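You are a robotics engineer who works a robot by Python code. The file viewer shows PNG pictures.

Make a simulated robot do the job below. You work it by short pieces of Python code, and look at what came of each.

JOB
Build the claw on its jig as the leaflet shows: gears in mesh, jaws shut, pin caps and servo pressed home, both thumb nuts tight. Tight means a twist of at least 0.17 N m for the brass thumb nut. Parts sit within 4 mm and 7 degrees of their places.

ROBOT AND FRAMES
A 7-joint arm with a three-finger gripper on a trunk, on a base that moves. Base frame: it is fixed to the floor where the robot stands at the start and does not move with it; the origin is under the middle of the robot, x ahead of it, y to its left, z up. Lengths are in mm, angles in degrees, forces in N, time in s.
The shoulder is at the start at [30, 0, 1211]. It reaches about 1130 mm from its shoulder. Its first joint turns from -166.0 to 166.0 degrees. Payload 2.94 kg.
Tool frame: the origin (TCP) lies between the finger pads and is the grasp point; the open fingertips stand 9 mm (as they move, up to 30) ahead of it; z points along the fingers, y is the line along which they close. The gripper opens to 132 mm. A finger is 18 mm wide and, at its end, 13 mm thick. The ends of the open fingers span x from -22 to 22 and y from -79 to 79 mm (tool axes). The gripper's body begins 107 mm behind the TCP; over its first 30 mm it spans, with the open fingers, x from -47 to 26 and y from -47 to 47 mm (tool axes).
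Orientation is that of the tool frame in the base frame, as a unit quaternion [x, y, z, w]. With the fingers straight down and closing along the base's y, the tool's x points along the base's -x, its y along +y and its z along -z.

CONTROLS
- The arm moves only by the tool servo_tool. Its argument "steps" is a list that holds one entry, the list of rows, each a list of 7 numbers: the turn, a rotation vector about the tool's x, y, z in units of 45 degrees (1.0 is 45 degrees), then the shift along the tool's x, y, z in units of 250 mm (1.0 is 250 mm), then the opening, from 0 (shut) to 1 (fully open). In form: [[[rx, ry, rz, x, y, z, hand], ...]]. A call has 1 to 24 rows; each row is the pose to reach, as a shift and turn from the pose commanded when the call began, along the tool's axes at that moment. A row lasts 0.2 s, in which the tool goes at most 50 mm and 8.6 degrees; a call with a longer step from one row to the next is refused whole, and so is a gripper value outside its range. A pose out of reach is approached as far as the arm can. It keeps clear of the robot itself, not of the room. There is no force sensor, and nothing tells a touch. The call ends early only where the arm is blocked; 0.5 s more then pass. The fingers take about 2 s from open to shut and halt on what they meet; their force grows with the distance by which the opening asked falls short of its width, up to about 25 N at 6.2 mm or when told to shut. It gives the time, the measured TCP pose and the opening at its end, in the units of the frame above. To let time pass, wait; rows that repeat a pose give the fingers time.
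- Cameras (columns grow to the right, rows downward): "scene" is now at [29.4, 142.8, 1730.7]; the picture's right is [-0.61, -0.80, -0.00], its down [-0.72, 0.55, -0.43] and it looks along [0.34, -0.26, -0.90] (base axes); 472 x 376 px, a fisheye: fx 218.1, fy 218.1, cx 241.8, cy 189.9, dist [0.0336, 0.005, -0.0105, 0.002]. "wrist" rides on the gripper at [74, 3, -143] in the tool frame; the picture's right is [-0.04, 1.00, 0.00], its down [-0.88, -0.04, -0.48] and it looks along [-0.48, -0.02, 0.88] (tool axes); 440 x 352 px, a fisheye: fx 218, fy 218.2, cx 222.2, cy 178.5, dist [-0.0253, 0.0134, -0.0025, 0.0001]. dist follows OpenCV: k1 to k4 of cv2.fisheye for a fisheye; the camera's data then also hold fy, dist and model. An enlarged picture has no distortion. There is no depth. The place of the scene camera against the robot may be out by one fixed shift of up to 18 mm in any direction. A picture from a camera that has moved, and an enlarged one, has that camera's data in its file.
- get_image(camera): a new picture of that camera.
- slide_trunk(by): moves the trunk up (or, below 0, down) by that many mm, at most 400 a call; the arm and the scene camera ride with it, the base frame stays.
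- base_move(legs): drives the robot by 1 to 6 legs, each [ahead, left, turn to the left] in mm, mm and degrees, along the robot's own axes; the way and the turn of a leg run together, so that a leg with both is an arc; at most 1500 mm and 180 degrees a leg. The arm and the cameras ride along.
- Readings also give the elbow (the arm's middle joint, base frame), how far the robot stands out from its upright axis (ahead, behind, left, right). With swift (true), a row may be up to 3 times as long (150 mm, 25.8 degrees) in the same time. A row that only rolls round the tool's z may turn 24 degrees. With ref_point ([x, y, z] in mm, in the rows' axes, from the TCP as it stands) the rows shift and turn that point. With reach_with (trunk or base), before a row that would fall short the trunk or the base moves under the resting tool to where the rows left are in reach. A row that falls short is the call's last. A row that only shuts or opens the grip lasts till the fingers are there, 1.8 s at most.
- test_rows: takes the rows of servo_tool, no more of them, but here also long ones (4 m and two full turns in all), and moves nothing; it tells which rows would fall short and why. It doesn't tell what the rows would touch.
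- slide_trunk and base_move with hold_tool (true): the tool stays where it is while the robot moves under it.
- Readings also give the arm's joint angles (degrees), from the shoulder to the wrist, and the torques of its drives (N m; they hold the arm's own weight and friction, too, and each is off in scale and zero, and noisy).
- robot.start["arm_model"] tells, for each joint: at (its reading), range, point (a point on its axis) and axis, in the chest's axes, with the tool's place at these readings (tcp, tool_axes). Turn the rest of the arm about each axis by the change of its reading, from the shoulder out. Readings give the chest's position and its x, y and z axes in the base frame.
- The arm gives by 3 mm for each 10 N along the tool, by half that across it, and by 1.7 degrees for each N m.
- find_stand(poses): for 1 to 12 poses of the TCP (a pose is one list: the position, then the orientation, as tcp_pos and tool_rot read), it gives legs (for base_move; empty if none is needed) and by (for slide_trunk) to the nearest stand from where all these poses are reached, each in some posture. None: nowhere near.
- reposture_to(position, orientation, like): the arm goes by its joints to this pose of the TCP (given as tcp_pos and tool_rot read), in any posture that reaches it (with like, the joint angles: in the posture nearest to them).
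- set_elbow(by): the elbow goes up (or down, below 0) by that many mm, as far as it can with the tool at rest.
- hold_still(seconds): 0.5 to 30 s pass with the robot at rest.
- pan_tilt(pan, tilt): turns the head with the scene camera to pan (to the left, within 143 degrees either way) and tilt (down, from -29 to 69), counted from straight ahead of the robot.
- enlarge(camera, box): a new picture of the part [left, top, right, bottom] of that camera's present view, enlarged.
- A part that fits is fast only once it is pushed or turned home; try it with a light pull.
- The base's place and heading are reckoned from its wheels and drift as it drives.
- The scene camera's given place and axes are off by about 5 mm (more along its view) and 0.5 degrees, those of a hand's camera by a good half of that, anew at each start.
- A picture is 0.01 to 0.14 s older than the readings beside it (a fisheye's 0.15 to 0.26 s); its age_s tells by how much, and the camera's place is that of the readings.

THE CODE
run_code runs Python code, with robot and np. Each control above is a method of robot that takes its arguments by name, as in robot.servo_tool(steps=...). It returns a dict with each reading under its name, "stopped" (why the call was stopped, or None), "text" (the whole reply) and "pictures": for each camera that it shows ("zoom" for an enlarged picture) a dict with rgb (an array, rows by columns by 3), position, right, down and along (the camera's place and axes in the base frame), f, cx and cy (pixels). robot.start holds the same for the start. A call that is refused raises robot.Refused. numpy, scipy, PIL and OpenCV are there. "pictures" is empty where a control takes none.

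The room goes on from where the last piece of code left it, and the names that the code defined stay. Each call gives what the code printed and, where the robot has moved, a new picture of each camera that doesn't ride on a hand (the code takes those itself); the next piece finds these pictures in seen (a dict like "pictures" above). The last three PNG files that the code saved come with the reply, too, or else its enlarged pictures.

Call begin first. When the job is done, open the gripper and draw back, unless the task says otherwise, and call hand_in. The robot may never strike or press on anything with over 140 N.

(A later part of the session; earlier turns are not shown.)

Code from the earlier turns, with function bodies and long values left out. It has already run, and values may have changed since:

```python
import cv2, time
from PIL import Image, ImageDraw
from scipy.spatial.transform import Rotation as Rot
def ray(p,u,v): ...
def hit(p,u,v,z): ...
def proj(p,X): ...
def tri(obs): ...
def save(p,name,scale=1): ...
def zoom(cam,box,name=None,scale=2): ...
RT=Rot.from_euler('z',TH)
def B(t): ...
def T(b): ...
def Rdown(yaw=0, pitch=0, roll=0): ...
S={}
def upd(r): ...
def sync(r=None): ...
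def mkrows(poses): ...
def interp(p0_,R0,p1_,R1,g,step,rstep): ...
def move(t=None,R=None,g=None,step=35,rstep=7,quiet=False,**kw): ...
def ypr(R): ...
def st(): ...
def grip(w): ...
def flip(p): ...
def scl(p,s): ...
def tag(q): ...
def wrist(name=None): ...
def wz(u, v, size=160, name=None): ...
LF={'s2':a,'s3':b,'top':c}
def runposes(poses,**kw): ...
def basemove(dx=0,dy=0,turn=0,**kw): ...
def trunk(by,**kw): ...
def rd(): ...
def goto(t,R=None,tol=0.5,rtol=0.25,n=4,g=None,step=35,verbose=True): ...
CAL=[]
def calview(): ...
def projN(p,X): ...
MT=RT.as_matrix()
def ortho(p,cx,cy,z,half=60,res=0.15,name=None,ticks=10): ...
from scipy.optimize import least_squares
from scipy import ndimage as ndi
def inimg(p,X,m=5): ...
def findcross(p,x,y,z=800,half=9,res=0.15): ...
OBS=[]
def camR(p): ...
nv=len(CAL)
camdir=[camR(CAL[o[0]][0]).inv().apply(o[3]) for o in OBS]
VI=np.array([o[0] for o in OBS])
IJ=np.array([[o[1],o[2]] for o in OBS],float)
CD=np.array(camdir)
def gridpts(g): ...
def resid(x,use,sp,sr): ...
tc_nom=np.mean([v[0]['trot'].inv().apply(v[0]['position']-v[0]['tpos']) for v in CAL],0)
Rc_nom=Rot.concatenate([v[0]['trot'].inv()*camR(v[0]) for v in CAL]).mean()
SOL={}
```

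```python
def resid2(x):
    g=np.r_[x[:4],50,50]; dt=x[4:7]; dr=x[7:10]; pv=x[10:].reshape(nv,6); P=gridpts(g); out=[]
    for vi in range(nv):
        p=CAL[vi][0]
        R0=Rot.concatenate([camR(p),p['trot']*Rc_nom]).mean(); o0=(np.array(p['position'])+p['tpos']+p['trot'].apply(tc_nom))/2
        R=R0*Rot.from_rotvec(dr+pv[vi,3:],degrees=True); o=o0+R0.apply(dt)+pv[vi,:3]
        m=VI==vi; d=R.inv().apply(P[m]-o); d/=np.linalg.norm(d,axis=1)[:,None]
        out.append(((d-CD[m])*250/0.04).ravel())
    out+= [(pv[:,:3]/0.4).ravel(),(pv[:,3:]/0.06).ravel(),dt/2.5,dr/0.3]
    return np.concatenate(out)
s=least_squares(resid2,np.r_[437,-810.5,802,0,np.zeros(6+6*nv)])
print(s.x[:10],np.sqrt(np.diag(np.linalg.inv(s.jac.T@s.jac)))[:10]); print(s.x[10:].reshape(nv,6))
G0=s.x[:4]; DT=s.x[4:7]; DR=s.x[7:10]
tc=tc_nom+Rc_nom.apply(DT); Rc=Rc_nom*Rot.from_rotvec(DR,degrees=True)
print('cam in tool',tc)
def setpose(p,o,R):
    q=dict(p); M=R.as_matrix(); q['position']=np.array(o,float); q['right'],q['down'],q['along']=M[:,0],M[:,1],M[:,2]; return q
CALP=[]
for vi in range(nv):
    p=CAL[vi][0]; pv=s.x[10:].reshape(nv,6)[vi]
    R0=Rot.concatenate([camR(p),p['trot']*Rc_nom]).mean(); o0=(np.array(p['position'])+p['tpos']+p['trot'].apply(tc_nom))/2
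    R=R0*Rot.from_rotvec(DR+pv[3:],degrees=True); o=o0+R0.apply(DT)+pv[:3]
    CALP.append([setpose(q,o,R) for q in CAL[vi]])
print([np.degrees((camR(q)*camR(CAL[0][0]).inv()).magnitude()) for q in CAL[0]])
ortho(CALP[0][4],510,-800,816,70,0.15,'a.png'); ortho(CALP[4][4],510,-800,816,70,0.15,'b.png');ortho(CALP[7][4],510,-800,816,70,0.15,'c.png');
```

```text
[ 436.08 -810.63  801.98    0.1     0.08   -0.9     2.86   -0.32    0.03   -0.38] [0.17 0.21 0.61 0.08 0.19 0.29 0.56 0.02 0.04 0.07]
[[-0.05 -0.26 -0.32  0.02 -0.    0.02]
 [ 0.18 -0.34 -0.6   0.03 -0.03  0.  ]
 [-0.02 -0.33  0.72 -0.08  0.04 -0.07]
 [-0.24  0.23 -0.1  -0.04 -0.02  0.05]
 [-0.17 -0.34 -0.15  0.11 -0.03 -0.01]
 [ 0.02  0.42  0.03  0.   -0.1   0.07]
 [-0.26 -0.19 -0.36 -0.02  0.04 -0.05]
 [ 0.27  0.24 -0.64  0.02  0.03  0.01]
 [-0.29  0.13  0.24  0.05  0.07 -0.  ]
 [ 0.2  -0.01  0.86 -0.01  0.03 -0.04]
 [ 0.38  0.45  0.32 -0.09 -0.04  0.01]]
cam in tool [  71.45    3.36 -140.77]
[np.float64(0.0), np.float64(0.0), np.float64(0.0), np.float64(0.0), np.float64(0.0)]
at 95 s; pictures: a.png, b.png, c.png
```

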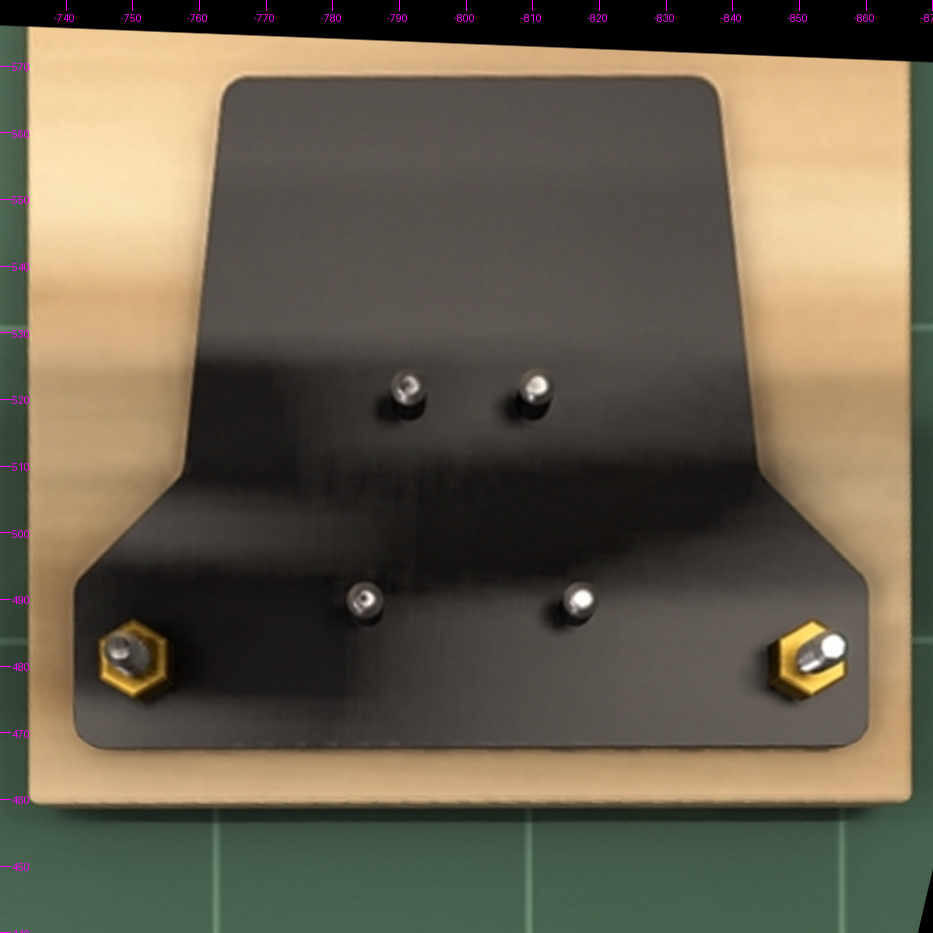

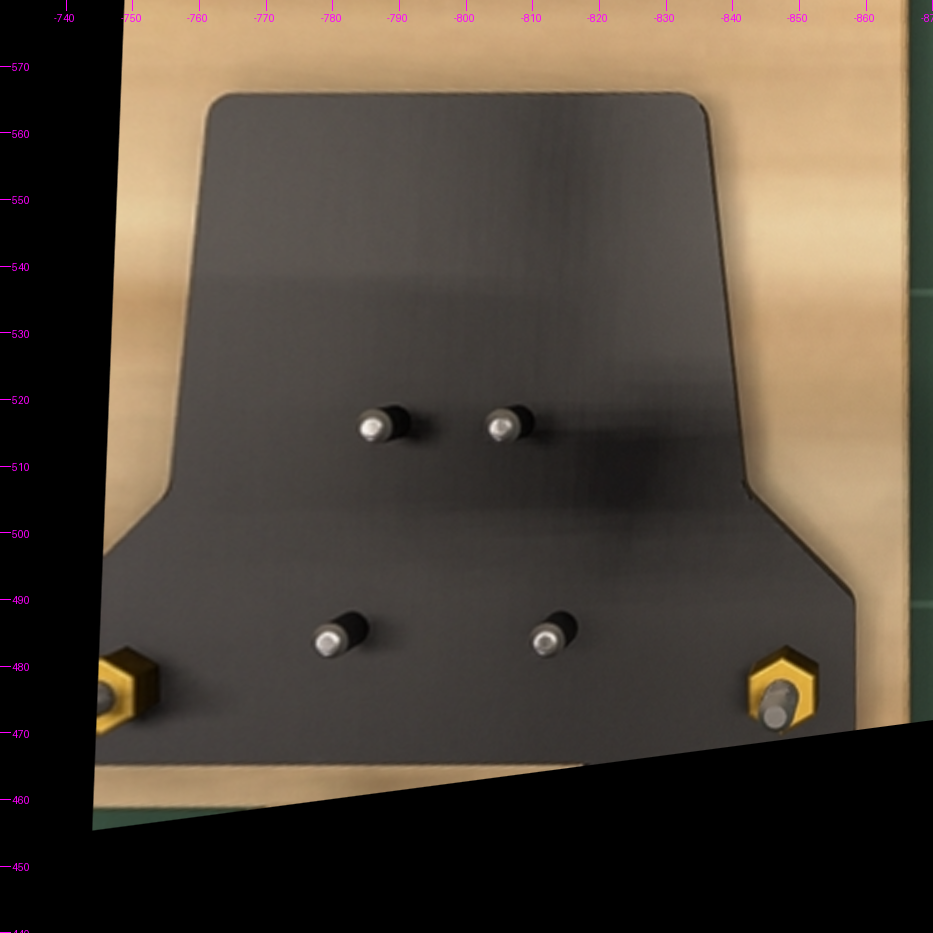

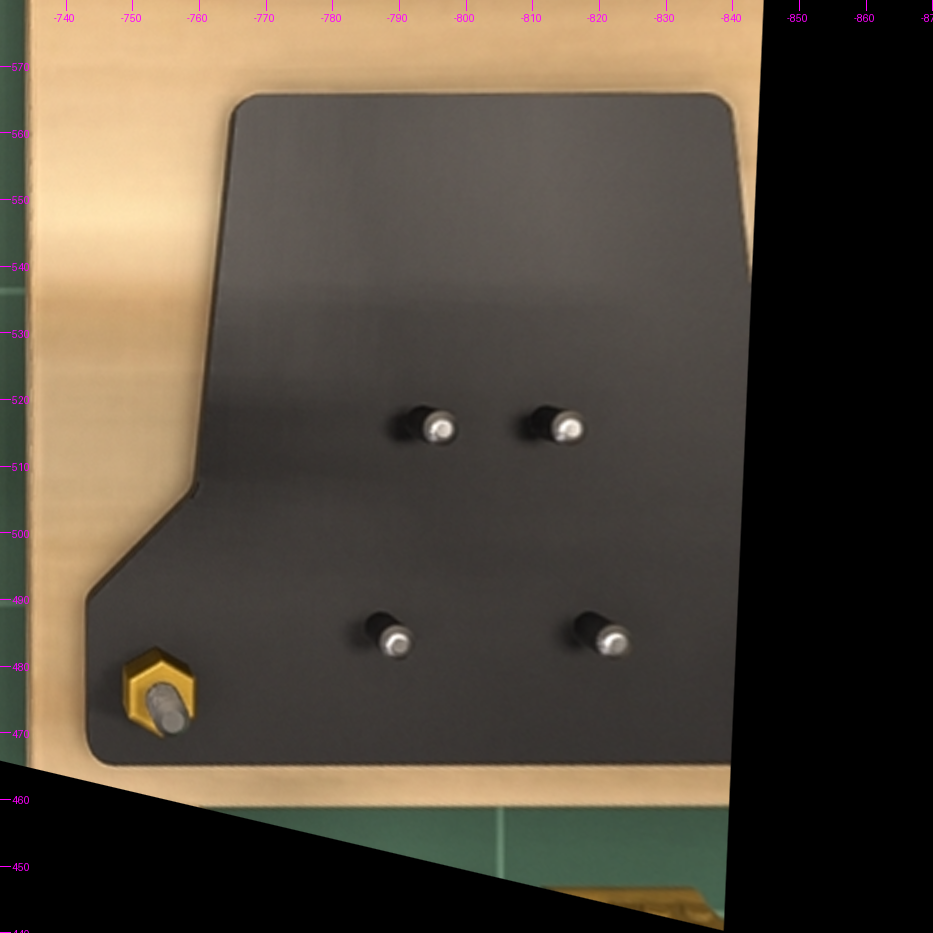

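```python
def opx(c,r,cx,cy,z,half,res):
    n=int(round(2*half/res)); return np.array([cx-(r-(n-1)/2)*res,cy-(c-(n-1)/2)*res,z])
def trio(lst):
    # list of (picture, point in T on the ray)
    X,res=tri([(p,*projN(p,B(q))) for p,q in lst]); return T(X),res
o=lambda c,r: opx(c,r,510,-800,816,70,0.15)
A_,B_,C_=CALP[0][4],CALP[4][4],CALP[7][4]
pts={'GL':[(365,598.5),(327.5,643),(399.5,645)],'GR':[(582,599),(545,642),(616,644)],'LL':[(408,384.5),(372,428),(442.5,429)],'LR':[(537,384),(501,427),(570.5,429)],
'SL':[(118,650),None,(174,721)],'SR':[(833,647),(774.5,717),None],'hexL':[(133,657),None,(159,697)],'hexR':[(813,657),(782,694),None],
'plateTL':[(228,82),(214,101),(240,101)],'plateTR':[(713,82),(700,101),(726,101)]}
for k,v in pts.items():
    print(k,*trio([(p,o(*q)) for p,q in zip((A_,B_,C_),v) if q]))
goto([500,-795,950],Rdown(0,0),n=0)
FG={}
for w in (60,30,12,0):
    grip(w); rd(); FG[w]=(wrist(),wz(440,380,280),S['w'])
Image.fromarray(np.vstack([np.hstack([FG[w][0]['rgb'][100:550,215:665] for w in ws]) for ws in((60,30),(12,0))])).save('a.png')
save(FG[12][1],'b.png'); save(FG[30][1],'c.png')
```

```text
GL [ 487.28 -785.38  830.5 ] [0.1  0.11 0.01]
GR [ 487.32 -815.69  830.24] [0.02 0.05 0.03]
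LL [ 517.28 -791.44  830.23] [0.15 0.19 0.08]
LR [ 517.36 -809.43  830.12] [0.12 0.13 0.05]
SL [ 479.12 -752.54  838.11] [0.25 0.25]
SR [ 479.33 -848.5   838.23] [0.05 0.05]
hexL [ 479.41 -752.3   828.27] [0.17 0.17]
hexR [ 479.48 -848.57  828.38] [0.02 0.02]
plateTL [ 564.12 -765.04  821.82] [0.23 0.22 0.13]
plateTR [ 564.12 -835.85  821.82] [0.23 0.24 0.1 ]
t 96.3 at [ 500.7  -794.17  949.4 ] e [ 0.7   0.83 -0.6 ] ypr [-0.11 -0.45 -0.07] w 131.8
t 97.8 tcpT [ 502.14 -795.26  950.5 ] err [ 2.14 -0.26  0.5 ] ypr [-0.11 -0.19 -0.26] w 59.9 q [-7.5, -4.3, 60.6, 87.3, -0.3, 36.0, 7.5]
t 99.3 tcpT [ 502.21 -795.38  950.3 ] err [ 2.21 -0.38  0.3 ] ypr [-0.11 -0.08 -0.24] w 29.9 q [-7.5, -4.2, 60.6, 87.2, -0.3, 36.0, 7.6]
t 100.8 tcpT [ 502.3  -795.41  950.6 ] err [ 2.3  -0.41  0.6 ] ypr [-0.11 -0.06 -0.36] w 12.1 q [-7.5, -4.2, 60.6, 87.2, -0.4, 36.2, 7.7]
t 102.1 tcpT [ 502.27 -795.51  950.  ] err [ 2.27 -0.51  0.  ] ypr [-0.11  0.03 -0.23] w 0.0 q [-7.5, -4.1, 60.6, 87.1, -0.5, 36.2, 7.8]
at 103 s; pictures: scene, a.png, b.png, c.png
```

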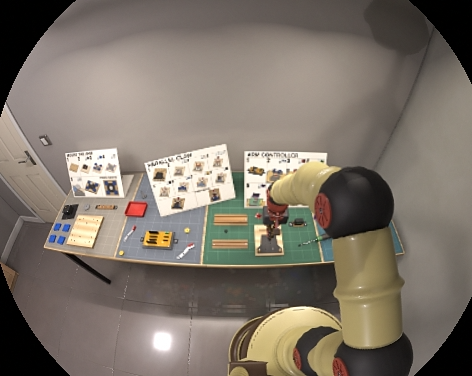

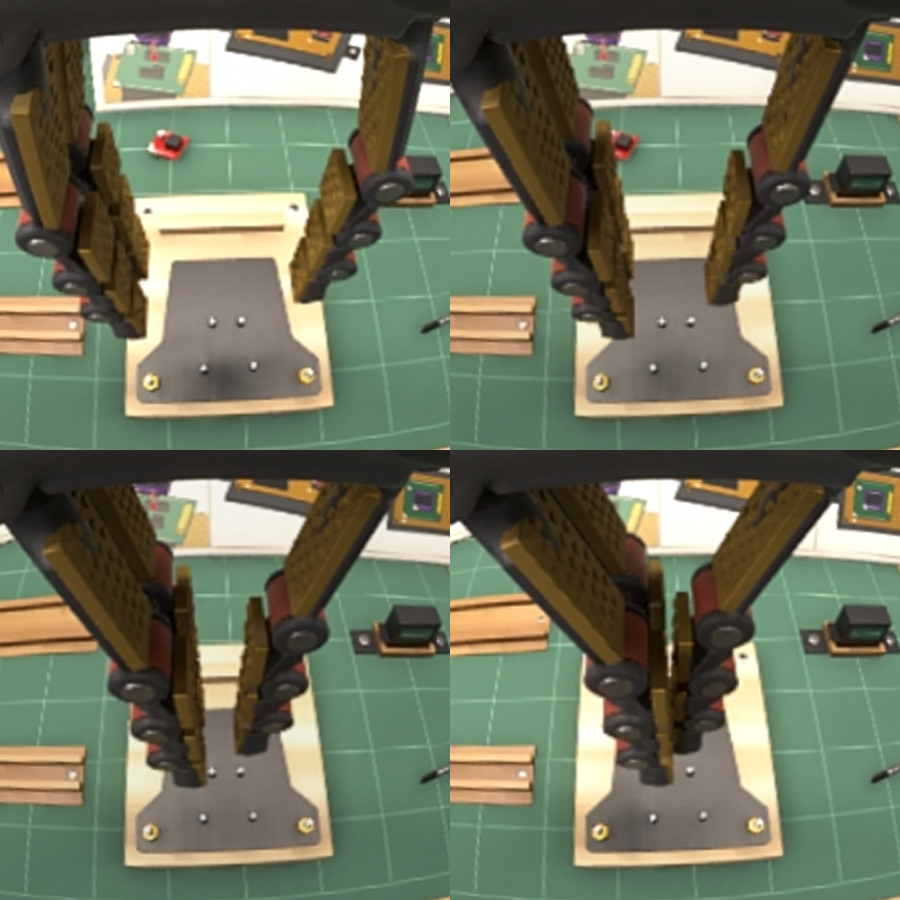

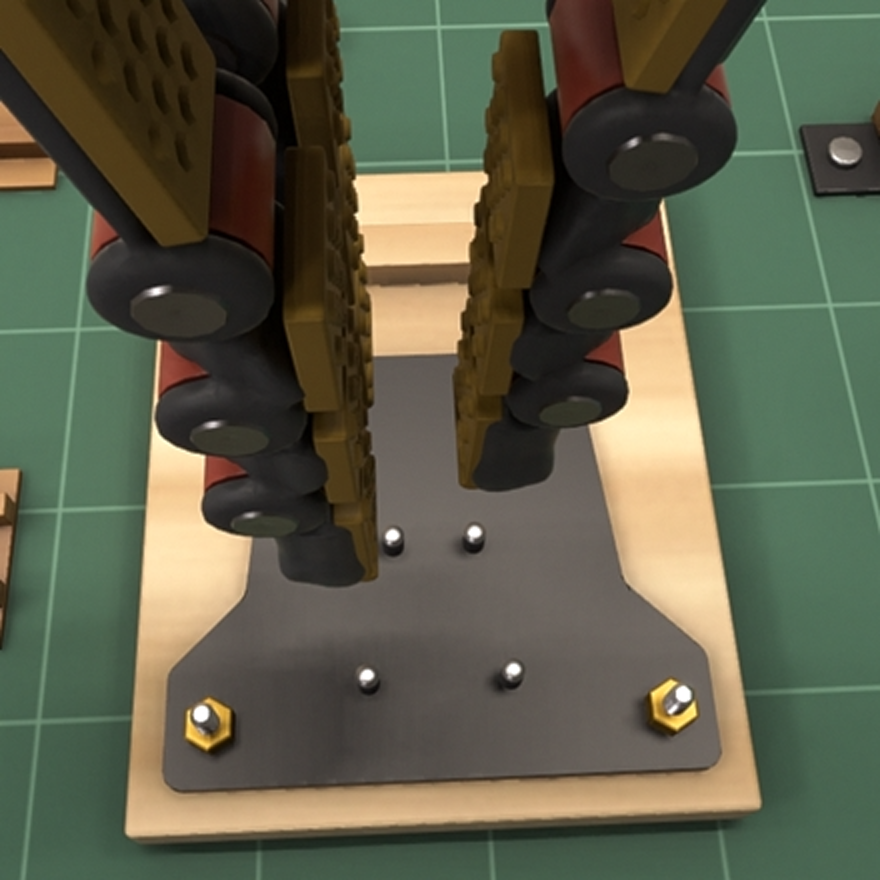

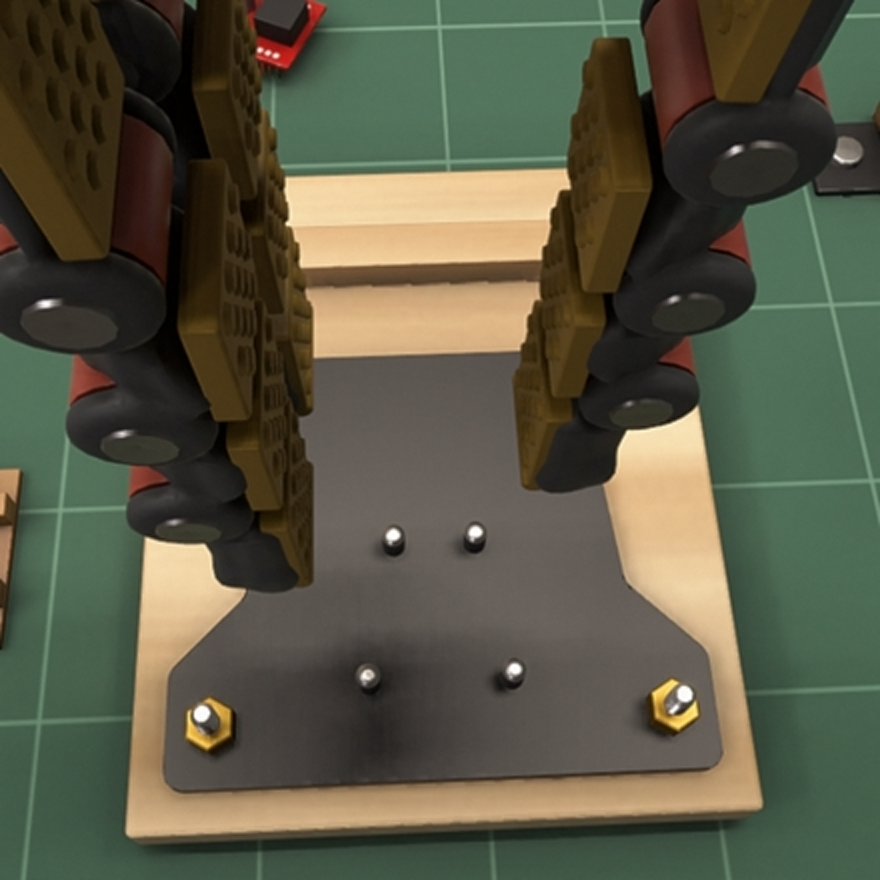

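```python
def intool(p): return setpose(p,tc,Rc)
def hitplane(p,u,v,ax,val):
    d=ray(p,u,v); o=np.array(p['position']); return o+d*(val-o[ax])/d[ax]
p=intool(FG[12][1]); print(hitplane(p,377,579,0,22),hitplane(p,459,486,0,9),hitplane(p,300,583,0,22),hitplane(p,545,480,0,9))
p=intool(FG[30][1]); print(hitplane(p,313,584,0,22),hitplane(p,522,488,0,9),hitplane(p,312,411,0,-4))
p=intool(FG[60][0]); print(hitplane(p,146+215,336+100,0,22),hitplane(p,296+215,302+100,0,9))
grip(12)
move([560,-700,1200],Rdown(0,0))
move([600,-600,1400],Rdown(0,-60))
r=robot.pan_tilt(pan=0,tilt=30); sync(r)
```

```text
[22.    6.38 27.05] [ 9.   -5.68 26.59] [22.   17.06 27.59] [  9.   -17.92  25.4 ]
[22.   15.31 28.31] [  9.   -14.86  28.33] [-4.   15.42 27.66]
[22.   30.22 27.21] [  9.   -32.03  28.99]
t 103.7 tcpT [ 502.37 -795.54  950.4 ] err [ 2.37 -0.54  0.4 ] ypr [-0.11  0.1   0.13] w 12.0 q [-7.3, -4.1, 60.5, 87.1, 0.2, 36.2, 6.9]
t 105.8 tcpT [ 560.39 -696.97 1198.9 ] err [ 0.39  3.03 -1.1 ] ypr [-0.11 -0.1  -0.13] w 12.0 q [-16.8, -4.2, 41.0, 76.2, -0.1, 66.7, 16.7]
t 108.6 tcpT [ 601.37 -599.18 1398.6 ] err [ 1.37  0.82 -1.4 ] ypr [  0.39 -60.03  -0.57] w 12.0 q [-37.3, -30.8, 53.4, 81.3, -58.9, 37.8, 73.1]
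at 110 s; pictures: scene
```

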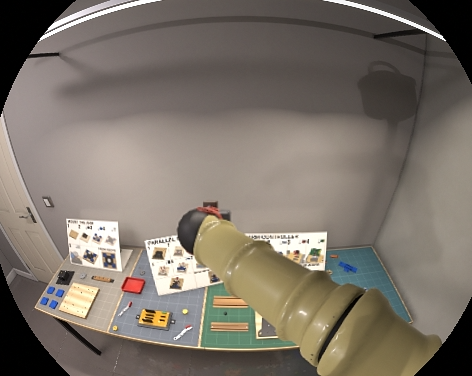

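```python
move([560,-700,1400],Rdown(0,0))
move([480,-650,1400],Rdown(0,0,-45) if (Rdown(0,0,-45).apply([0,0,1])@B([0,1,0]))>0 else Rdown(0,0,45))
rd(); ps=robot.get_image(camera='scene')['pictures']['scene']
u,v=proj(ps,S['pos']); print(u,v)
z=zoom('scene',[u-35,v-35,u+35,v+35]); z=scl(z,2)
I=Image.fromarray(z['rgb']); d=ImageDraw.Draw(I)
for q in [(0,0,0),(0,0,28),(22,6,28),(-22,6,28),(9,-6,28),(-9,-6,28)]:
    a=proj(z,S['pos']+S['rot'].apply(q)); d.ellipse([a[0]-3,a[1]-3,a[0]+3,a[1]+3],fill=(0,255,0))
I.save('a.png')
```

```text
t 112.1 tcpT [ 559.8  -699.82 1400.8 ] err [-0.2   0.18  0.8 ] ypr [0.46 0.04 0.47] w 12.0 q [-16.3, 0.0, 24.8, 63.7, 0.5, 91.0, 15.7]
t 114.0 tcpT [ 479.41 -650.62 1400.4 ] err [-0.59 -0.62  0.4 ] ypr [ 0.01 -0.27 45.46] w 12.0 q [-1.8, -18.4, 34.5, 84.6, 46.1, 81.1, -6.9]
236.1330458965919 243.11467406157163
at 114 s; pictures: scene, a.png
```

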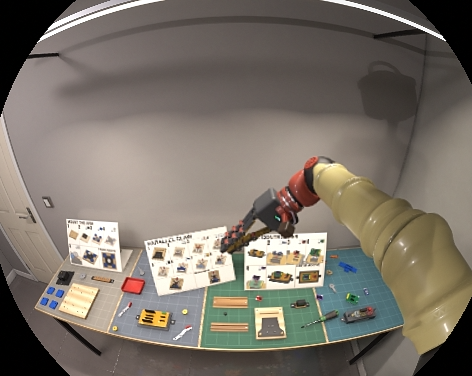

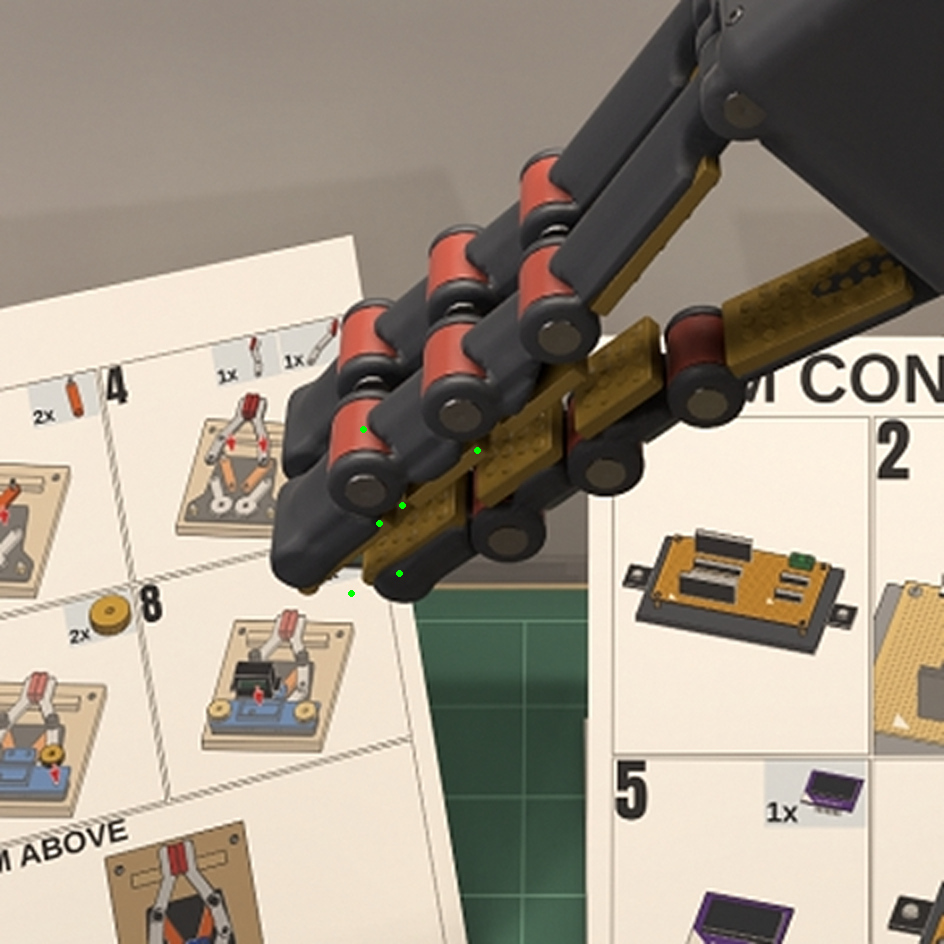

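```python
ZT=802.0
W={'t':np.zeros(3),'yaw':0.}   # true(T) = reported(T) + t
def findcross(p,x,y,z=ZT,half=8,res=0.2):
    cs=np.array([[x+a,y+b,z] for a in(-half,half) for b in(-half,half)])@MT.T
    if not inimg(p,cs): return None
    im=ortho(p,x,y,z,half,res).astype(float); g=im.mean(2); n=g.shape[0]; out=[]
    med=np.median(im.reshape(-1,3),0)
    if med[0]>med[1]+3 or np.abs(im-med).max(2).mean()>14: return None
    for ax in (1,0):
        pr=np.median(g,ax); f=ndi.gaussian_filter1d(pr,2)-ndi.gaussian_filter1d(pr,11)
        k=np.argmax(f)
        if k<11 or k>n-12 or f[k]<3: return None
        w=np.clip(f[k-8:k+9]-0.3*f[k],0,None); out.append((w*np.arange(k-8,k+9)).sum()/w.sum())
    return np.array([x-(out[0]-(n-1)/2)*res,y-(out[1]-(n-1)/2)*res,z])
def nomcam(p):
    R0=Rot.concatenate([camR(p),p['trot']*Rc_nom]).mean(); o0=(np.array(p['position'])+p['tpos']+p['trot'].apply(tc_nom))/2
    return o0+R0.apply(DT)+B(W['t']),R0*Rot.from_rotvec(DR,degrees=True)
def phase(p,c,half=110):
    im=ortho(p,c[0],c[1],ZT,half,0.5).astype(float); g=im.mean(2); n=g.shape[0]; a=(np.arange(n)-(n-1)/2)*0.5
    sm=ndi.median_filter(im[::4,::4],(5,5,1)); sm=cv2.resize(sm,(n,n),interpolation=cv2.INTER_NEAREST)
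    ok=(sm[...,1]>sm[...,0]+2)&(sm.mean(2)>45); ok=ndi.binary_erosion(ok,iterations=6); out=[]
    for ax in(0,1):
        f=np.clip(ndi.gaussian_filter1d(g,1.2,axis=ax)-ndi.gaussian_filter1d(g,5,axis=ax),-6,6)*ok
        pr=f.sum(1-ax); co=c[ax]-a
        ph=np.arange(0,50,0.25); sc=[(pr*np.exp(-(((co-q+25)%50-25)/1.0)**2/2)).sum() for q in ph]
        out.append(ph[int(np.argmax(sc))])
    return np.array(out)
GR={'green':np.array([436.08,-810.63])}
GA=0.1
BOX=[(250,560,300),(630,560,300),(440,250,260),(440,470,280),(150,330,280),(730,330,280)]
def locate(mat='green',boxes=None,verbose=True,ylim=None,fresh=True):
    if fresh: rd()
    p=wrist(); o0,R0=nomcam(p); tp=T(S['pos'])+W['t']
    zs=[wz(*b) for b in (boxes or BOX)]
    c=tp[:2]; ph=phase(setpose(p,o0,R0),c)
    if mat not in GR: GR[mat]=ph.copy(); print('new mat',ph)
    g=GR[mat]; sh=(g-ph+25)%50-25
    o=o0+B([sh[0],sh[1],0]); R=R0; yl=ylim or YL[mat]
    RG=Rot.from_euler('z',GA,degrees=True)
    i0,j0=np.round((c-g)/50).astype(int)
    P=[np.r_[g,ZT]+RG.apply([50*i,50*j,0]) for i in range(i0-5,i0+6) for j in range(j0-5,j0+6)]
    P=[q for q in P if 470<q[0]<970 and yl[0]<q[1]<yl[1]]
    for it in range(2):
        PP=[];DD=[]
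        for z in zs:
            z=setpose(z,o,R)
            for q in P:
                X=findcross(z,q[0],q[1])
                if X is not None:
                    d=R.inv().apply(B(X)-o); PP.append(B(q)); DD.append(d/np.linalg.norm(d))
        PP=np.array(PP);DD=np.array(DD)
        if len(PP)<3: print('few crosses',len(PP)); break
        def f(x):
            Rr=R0*Rot.from_rotvec(x[3:],degrees=True); d=Rr.inv().apply(PP-(o0+x[:3])); d/=np.linalg.norm(d,axis=1)[:,None]
            return np.r_[((d-DD)*250/0.06).ravel(),x[:2]/10,x[2]/1.5,x[3:]/0.4]
        s=least_squares(f,np.r_[o-o0,0,0,0],loss='cauchy',f_scale=2)
        e=np.linalg.norm(s.fun[:-6].reshape(-1,3),axis=1)*0.06
        o=o0+s.x[:3]; R=R0*Rot.from_rotvec(s.x[3:],degrees=True)
    Rt=R*Rc.inv(); pt=T(o-Rt.apply(tc))
    W['t']=pt-T(S['pos'])
    L.update(o=o,R=R,pos=pt,rot=Rt,full=setpose(p,o,R),zs=[setpose(z,o,R) for z in zs])
    if verbose: print('loc',pt,'ypr',ypr(Rt),'n',len(PP),'good',(e<0.25).sum(),'med %.2f'%np.median(e),'W',W['t'],'w',S['w'])
    return pt,Rt
L={}; YL={'green':(-1030,-540),'teal':(-1540,-1070),'blue':(-500,-30)}
def look(X,size=120,name=None):
    uv=projN(L['full'],B(X)); z=setpose(wz(uv[0],uv[1],size),L['o'],L['R'])
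    if name: save(z,name)
    return z
move([560,-750,1200],Rdown(0,0),g=20/132)
robot.pan_tilt(pan=-15,tilt=55); sync()
move([530,-795,900],Rdown(0,0))
t0=time.time(); locate(); print(time.time()-t0); locate()
for d in ([1,0,0],[1,0,0],[0,1,0],[0,1,0],[0,0,-1],[0,0,-1],[-1,0,0],[-1,0,0],[0,-.5,0],[0,-.5,0],[0,0,.5],[0,0,.5]):
    move(T(S['cpos'])+d,quiet=True); print(d,end=' '); locate()
save(L['full'],'a.png')
```

```text
t 116.9 tcpT [ 559.46 -745.88 1198.3 ] err [-0.54  4.12 -1.7 ] ypr [0.12 0.   0.  ] w 20.5 q [-11.7, -4.4, 37.6, 80.5, 0.0, 66.1, 11.2]
t 121.1 tcpT [ 530.76 -799.3   901.2 ] err [ 0.76 -4.3   1.2 ] ypr [ 0.12 -0.11 -0.02] w 20.5 q [-6.5, 6.9, 54.3, 86.4, 0.1, 32.0, 5.9]
loc [ 531.14 -798.7   900.09] ypr [ 0.31 -0.05  0.05] n 31 good 31 med 0.07 W [-0.12  0.66 -0.81] w 20.5
8.987695217132568
loc [ 530.93 -798.67  900.34] ypr [ 0.31 -0.07  0.05] n 31 good 31 med 0.06 W [-0.25  0.66 -0.56] w 20.5
[1, 0, 0] loc [ 531.6  -797.4   901.34] ypr [ 0.31 -0.05  0.04] n 30 good 30 med 0.06 W [-0.29  1.    0.04] w 20.5
[1, 0, 0] loc [ 532.77 -796.51  901.84] ypr [ 0.32 -0.03  0.03] n 31 good 31 med 0.06 W [-1.09 -0.   -0.26] w 20.5
[0, 1, 0] loc [ 532.85 -795.33  901.18] ypr [ 0.32 -0.05  0.03] n 32 good 31 med 0.07 W [-0.57 -0.12  0.18] w 20.5
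[0, 1, 0] loc [ 532.91 -794.17  901.54] ypr [ 0.32 -0.04  0.03] n 31 good 31 med 0.07 W [-0.46 -0.76 -0.56] w 20.5
[0, 0, -1] loc [ 532.43 -793.74  901.29] ypr [ 0.31 -0.05  0.04] n 31 good 31 med 0.07 W [-0.52 -0.67 -0.41] w 20.5
[0, 0, -1] loc [ 532.52 -793.6   899.34] ypr [ 0.31 -0.05  0.04] n 32 good 32 med 0.07 W [-0.5   0.23  0.04] w 20.5
[-1, 0, 0] loc [ 532.05 -794.4   899.69] ypr [ 0.31 -0.05  0.04] n 31 good 30 med 0.06 W [ 0.54 -0.43 -0.41] w 20.5
[-1, 0, 0] loc [ 530.5  -794.72  899.44] ypr [ 0.31 -0.05  0.04] n 30 good 30 med 0.08 W [-0.57  0.27  0.14] w 20.5
[0, -0.5, 0] loc [ 530.53 -794.7   899.5 ] ypr [ 0.31 -0.05  0.04] n 30 good 30 med 0.07 W [-0.54  0.3   0.2 ] w 20.5
[0, -0.5, 0] loc [ 530.52 -794.68  899.49] ypr [ 0.32 -0.06  0.04] n 29 good 29 med 0.06 W [-0.56  0.32  0.19] w 20.5
[0, 0, 0.5] loc [ 530.29 -794.49  899.9 ] ypr [ 0.32 -0.06  0.04] n 30 good 30 med 0.07 W [-0.62  0.35  0.2 ] w 20.5
[0, 0, 0.5] loc [ 530.3  -794.53  899.83] ypr [ 0.31 -0.05  0.04] n 30 good 30 med 0.07 W [-0.52  0.28  0.23] w 20.5
at 135 s; pictures: scene, a.png
```

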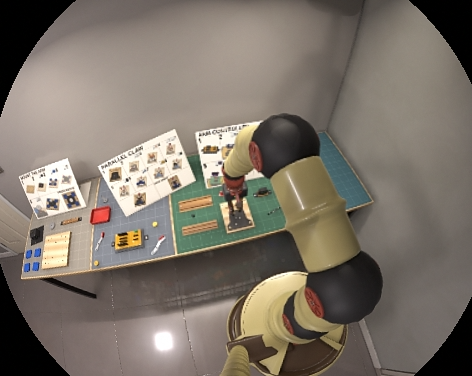

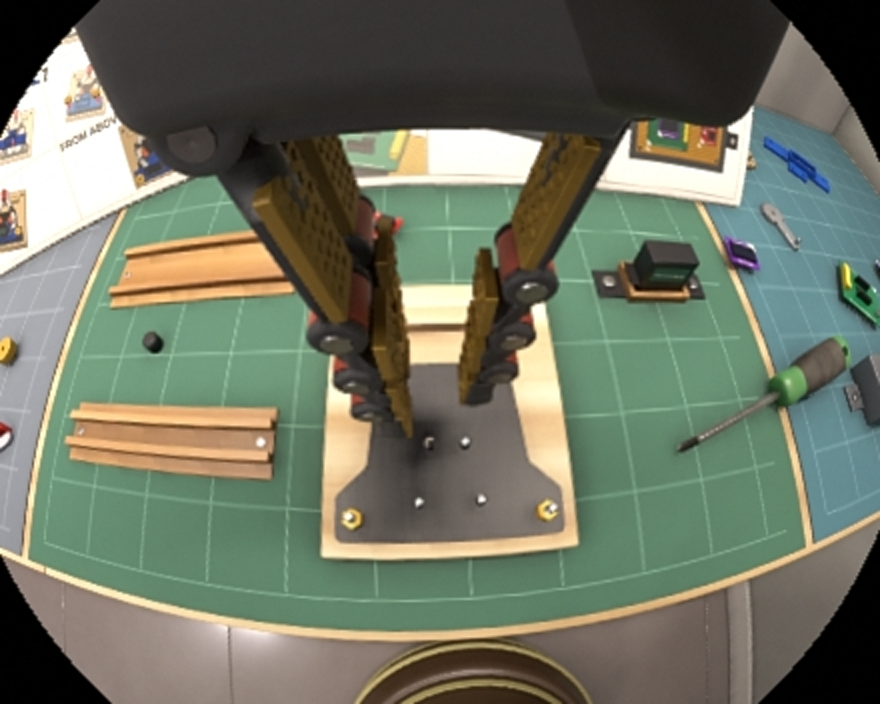

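```python
p=LF['top']
src=np.array([[261,602],[554,578],[374,476],[430,471]],np.float32)
# board corners too (board 458.9..~620 long, 132 wide)
src=np.array([[261,602],[554,578],[374,476],[430,471],[208,667],[611,634]],np.float32)
dst=np.array([[-8,48],[-8,-48],[30,9],[30,-9],[-28.3,66],[-28.3,-66]],np.float32)
H,_=cv2.findHomography(src,dst)
def hp(u,v): a=H@[u,v,1]; return a[:2]/a[2]
for n,q in dict(gpinL=(300,457),gpinR=(501,440),capL=(314,361),capR=(479,351),tl=(184,166),tr=(590,136),padL=(367,169),padL2=(370,253),padM=(390,200),padR=(413,166),serv1=(330,544),serv2=(455,588),ear1=(307,545),ear2=(475,588)).items(): print(n,hp(*q))
move([560,-900,1000],Rdown(0,0),g=40/132)
move([680,-1160,1000],Rdown(0,0))
move([690,-1170,900],Rdown(0,0))
locate('teal'); save(L['full'],'a.png')
z=look([715,-1160,808],130); ortho(z,712,-1162,807,45,0.1,'b.png');
```

```text
gpinL [38.01 32.6 ]
gpinR [ 38.33 -32.38]
capL [68.38 26.51]
capR [ 67.45 -26.43]
tl [132.59  64.14]
tr [132.37 -64.3 ]
padL [127.38   6.67]
padL2 [101.12   6.98]
padM [117.2   -0.14]
padR [127.23  -7.9 ]
serv1 [ 9.01 24.4 ]
serv2 [ -8.76 -15.51]
ear1 [ 9.29 31.85]
ear2 [ -9.3  -22.03]
t 136.3 tcpT [ 560.52 -900.96  998.2 ] err [ 0.52 -0.96 -1.8 ] ypr [0.23 0.08 0.24] w 39.9 q [5.0, 3.1, 47.3, 85.6, 0.5, 43.8, -5.9]
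t 139.3 tcpT [  681.96 -1161.37   997.7 ] err [ 1.96 -1.37 -2.3 ] ypr [0.23 0.08 0.24] w 39.9 q [25.1, 32.2, 32.9, 56.1, 0.4, 58.6, -25.8]
t 140.4 tcpT [  689.92 -1169.66   898.3 ] err [-0.08  0.34 -1.7 ] ypr [ 0.23 -0.04  0.23] w 39.9 q [25.4, 40.9, 34.1, 52.5, 0.5, 52.2, -26.2]
new mat [34.5  19.25]
loc [  691.32 -1169.28   898.47] ypr [ 0.27 -0.08  0.33] n 57 good 57 med 0.08 W [1.11 0.47 0.67] w 39.9
at 141 s; pictures: scene, a.png, b.png
```

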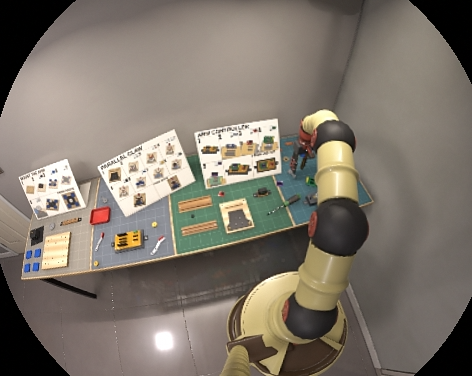

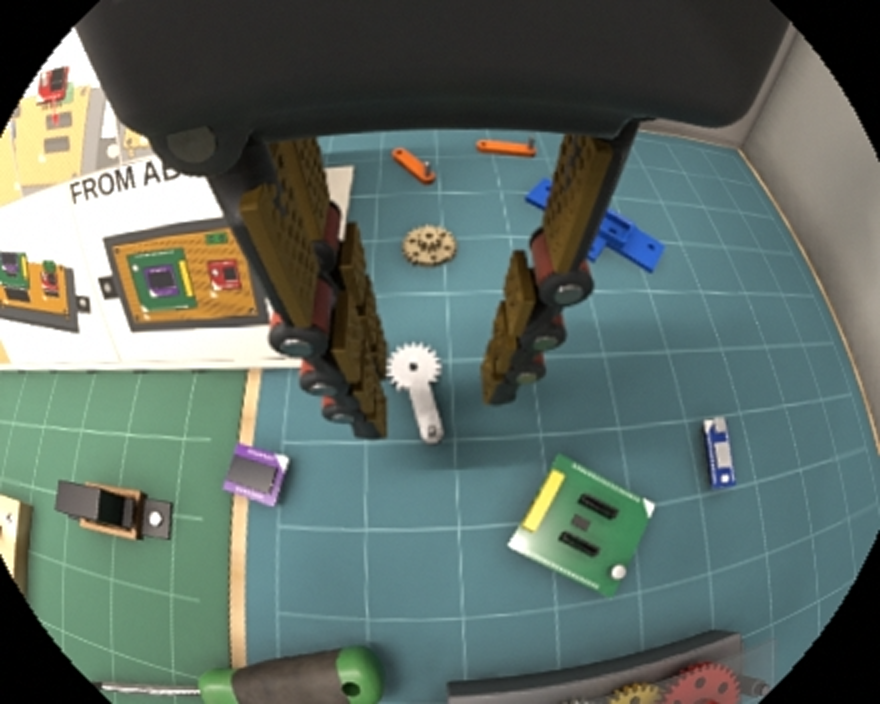

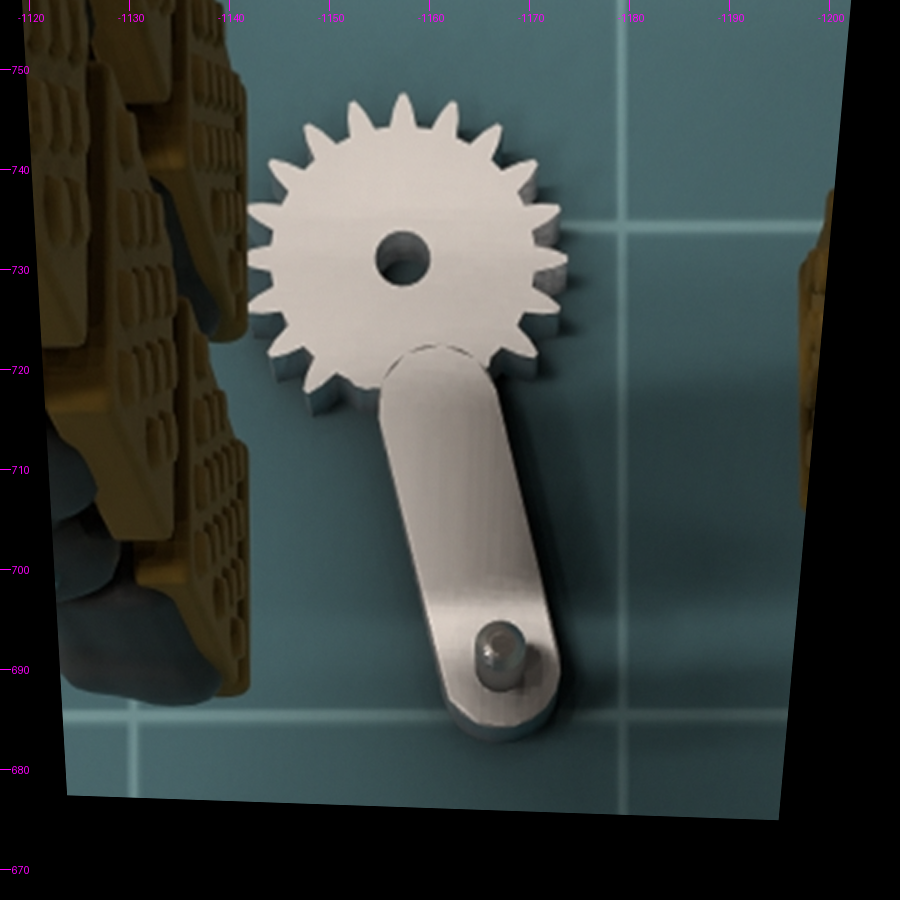

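```python
def rel(d=(0,0,0),dyaw=0,step=35,g=None):
    R=Rot.from_euler('z',dyaw,degrees=True)*S['crot']
    return move(T(S['cpos'])+np.array(d,float),R,g=g,step=step,quiet=True)
gear1=dict(hub=hit(z,*projN(z,B([731.1,-1157.3,807])),808),pin=hit(z,*projN(z,B([690.3,-1167.0,807])),808))
gear1={k:T(v) for k,v in gear1.items()}; print(gear1)
move([740,-1240,870],Rdown(0),g=12/132)
move([740,-1240,838],step=15)
FB=[(250,520,300),(630,520,300),(440,560,280)]
locate('teal',FB)
for i in range(7):
    rel([0,0,-1.5]); print('cmd',T(S['cpos'])[2],end=' '); locate('teal',FB); print('   tq',S['r']['joint torques'])
    if L['pos'][2]-T(S['cpos'])[2]>3.5: break
wz(440,400,150,'a.png')
rel([0,0,30])
```

```text
{'hub': array([  730.62, -1157.34,   808.  ]), 'pin': array([  690., -1167.,   808.])}
t 142.0 tcpT [  741.63 -1241.14   866.4 ] err [ 1.63 -1.14 -3.6 ] ypr [0.23 0.14 0.6 ] w 12.1 q [28.3, 60.2, 22.7, 35.6, 0.5, 61.5, -29.1]
t 143.1 tcpT [  743.01 -1240.11   834.8 ] err [ 3.01 -0.11 -3.2 ] ypr [0.23 0.06 0.36] w 12.1 q [28.3, 63.1, 22.5, 34.4, 0.4, 59.7, -29.0]
loc [  742.38 -1239.88   834.92] ypr [ 0.28 -0.04  0.4 ] n 21 good 21 med 0.02 W [ 0.61  1.84 -0.18] w 12.1
cmd 836.5 loc [  742.45 -1238.92   834.97] ypr [ 0.27 -0.04  0.4 ] n 21 good 21 med 0.03 W [-0.33  0.91  0.47] w 12.1
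   tq [1.24, -52.97, -22.48, -13.77, -0.12, 0.16, -0.02]
cmd 835.0 loc [  742.17 -1238.56   833.78] ypr [ 0.27 -0.04  0.4 ] n 21 good 21 med 0.03 W [ 0.57  0.69 -0.22] w 12.1
   tq [1.38, -53.36, -22.74, -13.62, -0.21, 0.24, -0.12]
cmd 833.5 loc [  741.76 -1239.24   832.54] ypr [ 0.27 -0.05  0.39] n 20 good 20 med 0.02 W [0.83 1.79 0.54] w 12.1
   tq [0.97, -52.89, -23.0, -14.79, -0.19, 0.29, -0.12]
cmd 832.0 loc [  742.49 -1239.09   831.3 ] ypr [ 0.27 -0.05  0.39] n 20 good 20 med 0.02 W [0.12 0.71 0.7 ] w 12.1
   tq [0.18, -51.83, -23.68, -13.41, 0.0, 0.17, 0.02]
cmd 830.5 loc [  742.39 -1238.93   830.43] ypr [ 0.27 -0.07  0.35] n 20 good 20 med 0.03 W [0.99 1.93 0.13] w 12.1
   tq [0.89, -51.92, -22.53, -13.79, 0.08, 0.35, -0.08]
cmd 829.0 loc [  742.37 -1239.42   830.28] ypr [ 0.28 -0.12  0.31] n 20 good 20 med 0.02 W [0.96 2.08 0.08] w 11.4
   tq [0.4, -47.9, -21.54, -12.84, -0.19, 0.14, -0.11]
cmd 827.5 loc [  742.39 -1239.44   830.25] ypr [ 0.28 -0.07  0.29] n 20 good 20 med 0.03 W [0.95 1.96 0.05] w 11.4
   tq [1.0, -47.08, -21.19, -12.72, -0.19, 0.09, -0.04]
at 152 s; pictures: scene, a.png
```

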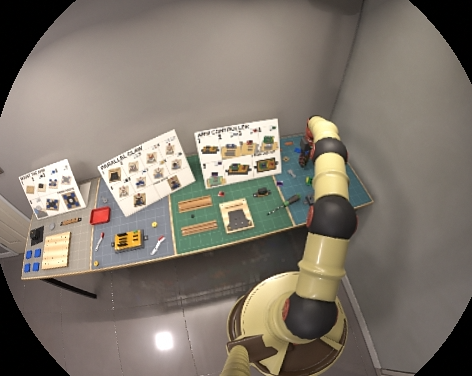

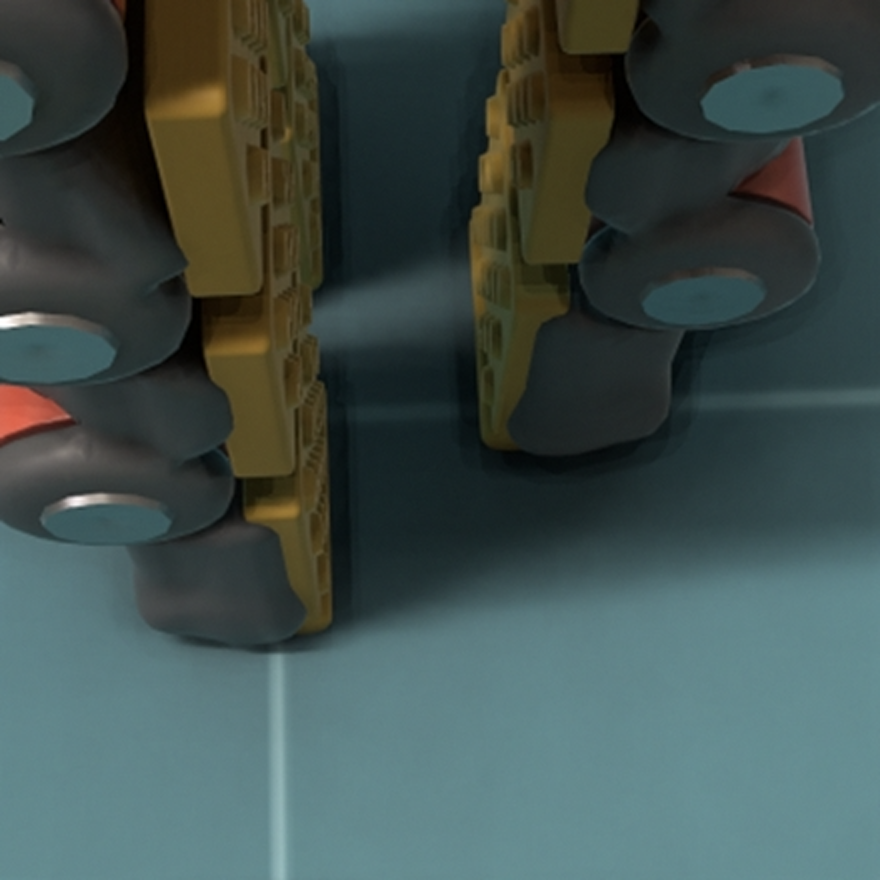

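```python
def yawto(yaw,t=None,step=35):
    # turn by the way given (yaw is continuous, S['yaw'] holds the current one)
    y0=S['yaw']; n=max(1,int(np.ceil(abs(yaw-y0)/90))); p0_=S['cpos'].copy(); p1_=p0_ if t is None else B(t)
    poses=[]; R0=S['crot']; Rp=R0; pp=p0_
    for k in range(1,n+1):
        R1=Rdown(y0+(yaw-y0)*k/n); pk=p0_+(p1_-p0_)*k/n
        poses+=interp(pp,Rp,pk,R1,S['grip'],step,8); Rp=R1; pp=pk
    runposes(poses); S['yaw']=yaw; st()
S['yaw']=0
def vgoto(t,R,mat='green',tol=0.4,ztol=0.5,rtol=0.25,n=6,boxes=None,step=15,first=True):
    t=np.array(t,float)
    if first: locate(mat,boxes,verbose=False)
    for i in range(n):
        e=t-L['pos']; er=(R*L['rot'].inv()).as_rotvec(); ea=np.degrees(np.linalg.norm(er))
        if np.abs(e[:2]).max()<tol and abs(e[2])<ztol and ea<rtol: break
        Rn=Rot.from_rotvec(er)*S['crot'] if ea>rtol*0.6 else S['crot']
        k=1.0 if np.linalg.norm(e)>3 else 0.8
        move(T(S['cpos'])+e*k,Rn,step=step,quiet=True)
        locate(mat,boxes,verbose=False)
        print('   e',L['pos']-t,'%.2f'%np.degrees((R*L['rot'].inv()).magnitude()))
    print('at',L['pos'],'ypr',ypr(L['rot']),'w',S['w'],'t',S['r']['time'])
def u2(a): return np.array([np.cos(np.radians(a)),np.sin(np.radians(a)),0])
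d=gear1['pin']-gear1['hub']; a1=np.degrees(np.arctan2(d[1],d[0])); print(a1)
gp=gear1['hub']+37.5*u2(a1)
move([690,-1175,900],g=19/132)
yawto(a1)
move([gp[0],gp[1],858]-W['t'],step=15)
vgoto([gp[0],gp[1],852],Rdown(a1),'teal')
save(L['full'],'a.png'); wz(440,430,220,'b.png');
```

```text
-166.62648902767472
t 153.3 tcpT [  689.75 -1177.16   901.3 ] err [-0.25 -2.16  1.3 ] ypr [0.12 0.08 0.24] w 18.7 q [25.9, 40.8, 33.7, 52.1, 0.5, 53.4, -26.7]
t 158.9 tcpT [  692.36 -1176.52   900.3 ] err [ 2.36 -1.52  0.3 ] ypr [-166.39   -0.18   -0.64] w 18.7 q [25.9, 41.9, 31.8, 53.1, 0.6, 53.4, 139.8]
t 160.0 tcpT [  695.35 -1168.45   856.5 ] err [ 2.16 -0.47 -1.45] ypr [-166.39   -0.18   -0.64] w 18.7 q [25.2, 45.4, 32.4, 51.8, 0.6, 50.6, 140.4]
   e [ 0.06 -0.34 -0.1 ] 0.56
   e [-0.47  0.24 -0.22] 0.35
   e [-0.74 -0.14 -0.23] 0.48
   e [ 0.03  0.72 -0.21] 0.22
   e [ 0.23 -0.14  0.73] 0.40
   e [-0.61 -0.55 -0.36] 0.15
at [  693.52 -1166.56   851.64] ypr [-166.51   -0.09    0.02] w 18.7 t 166.3
at 166 s; pictures: scene, a.png, b.png
```

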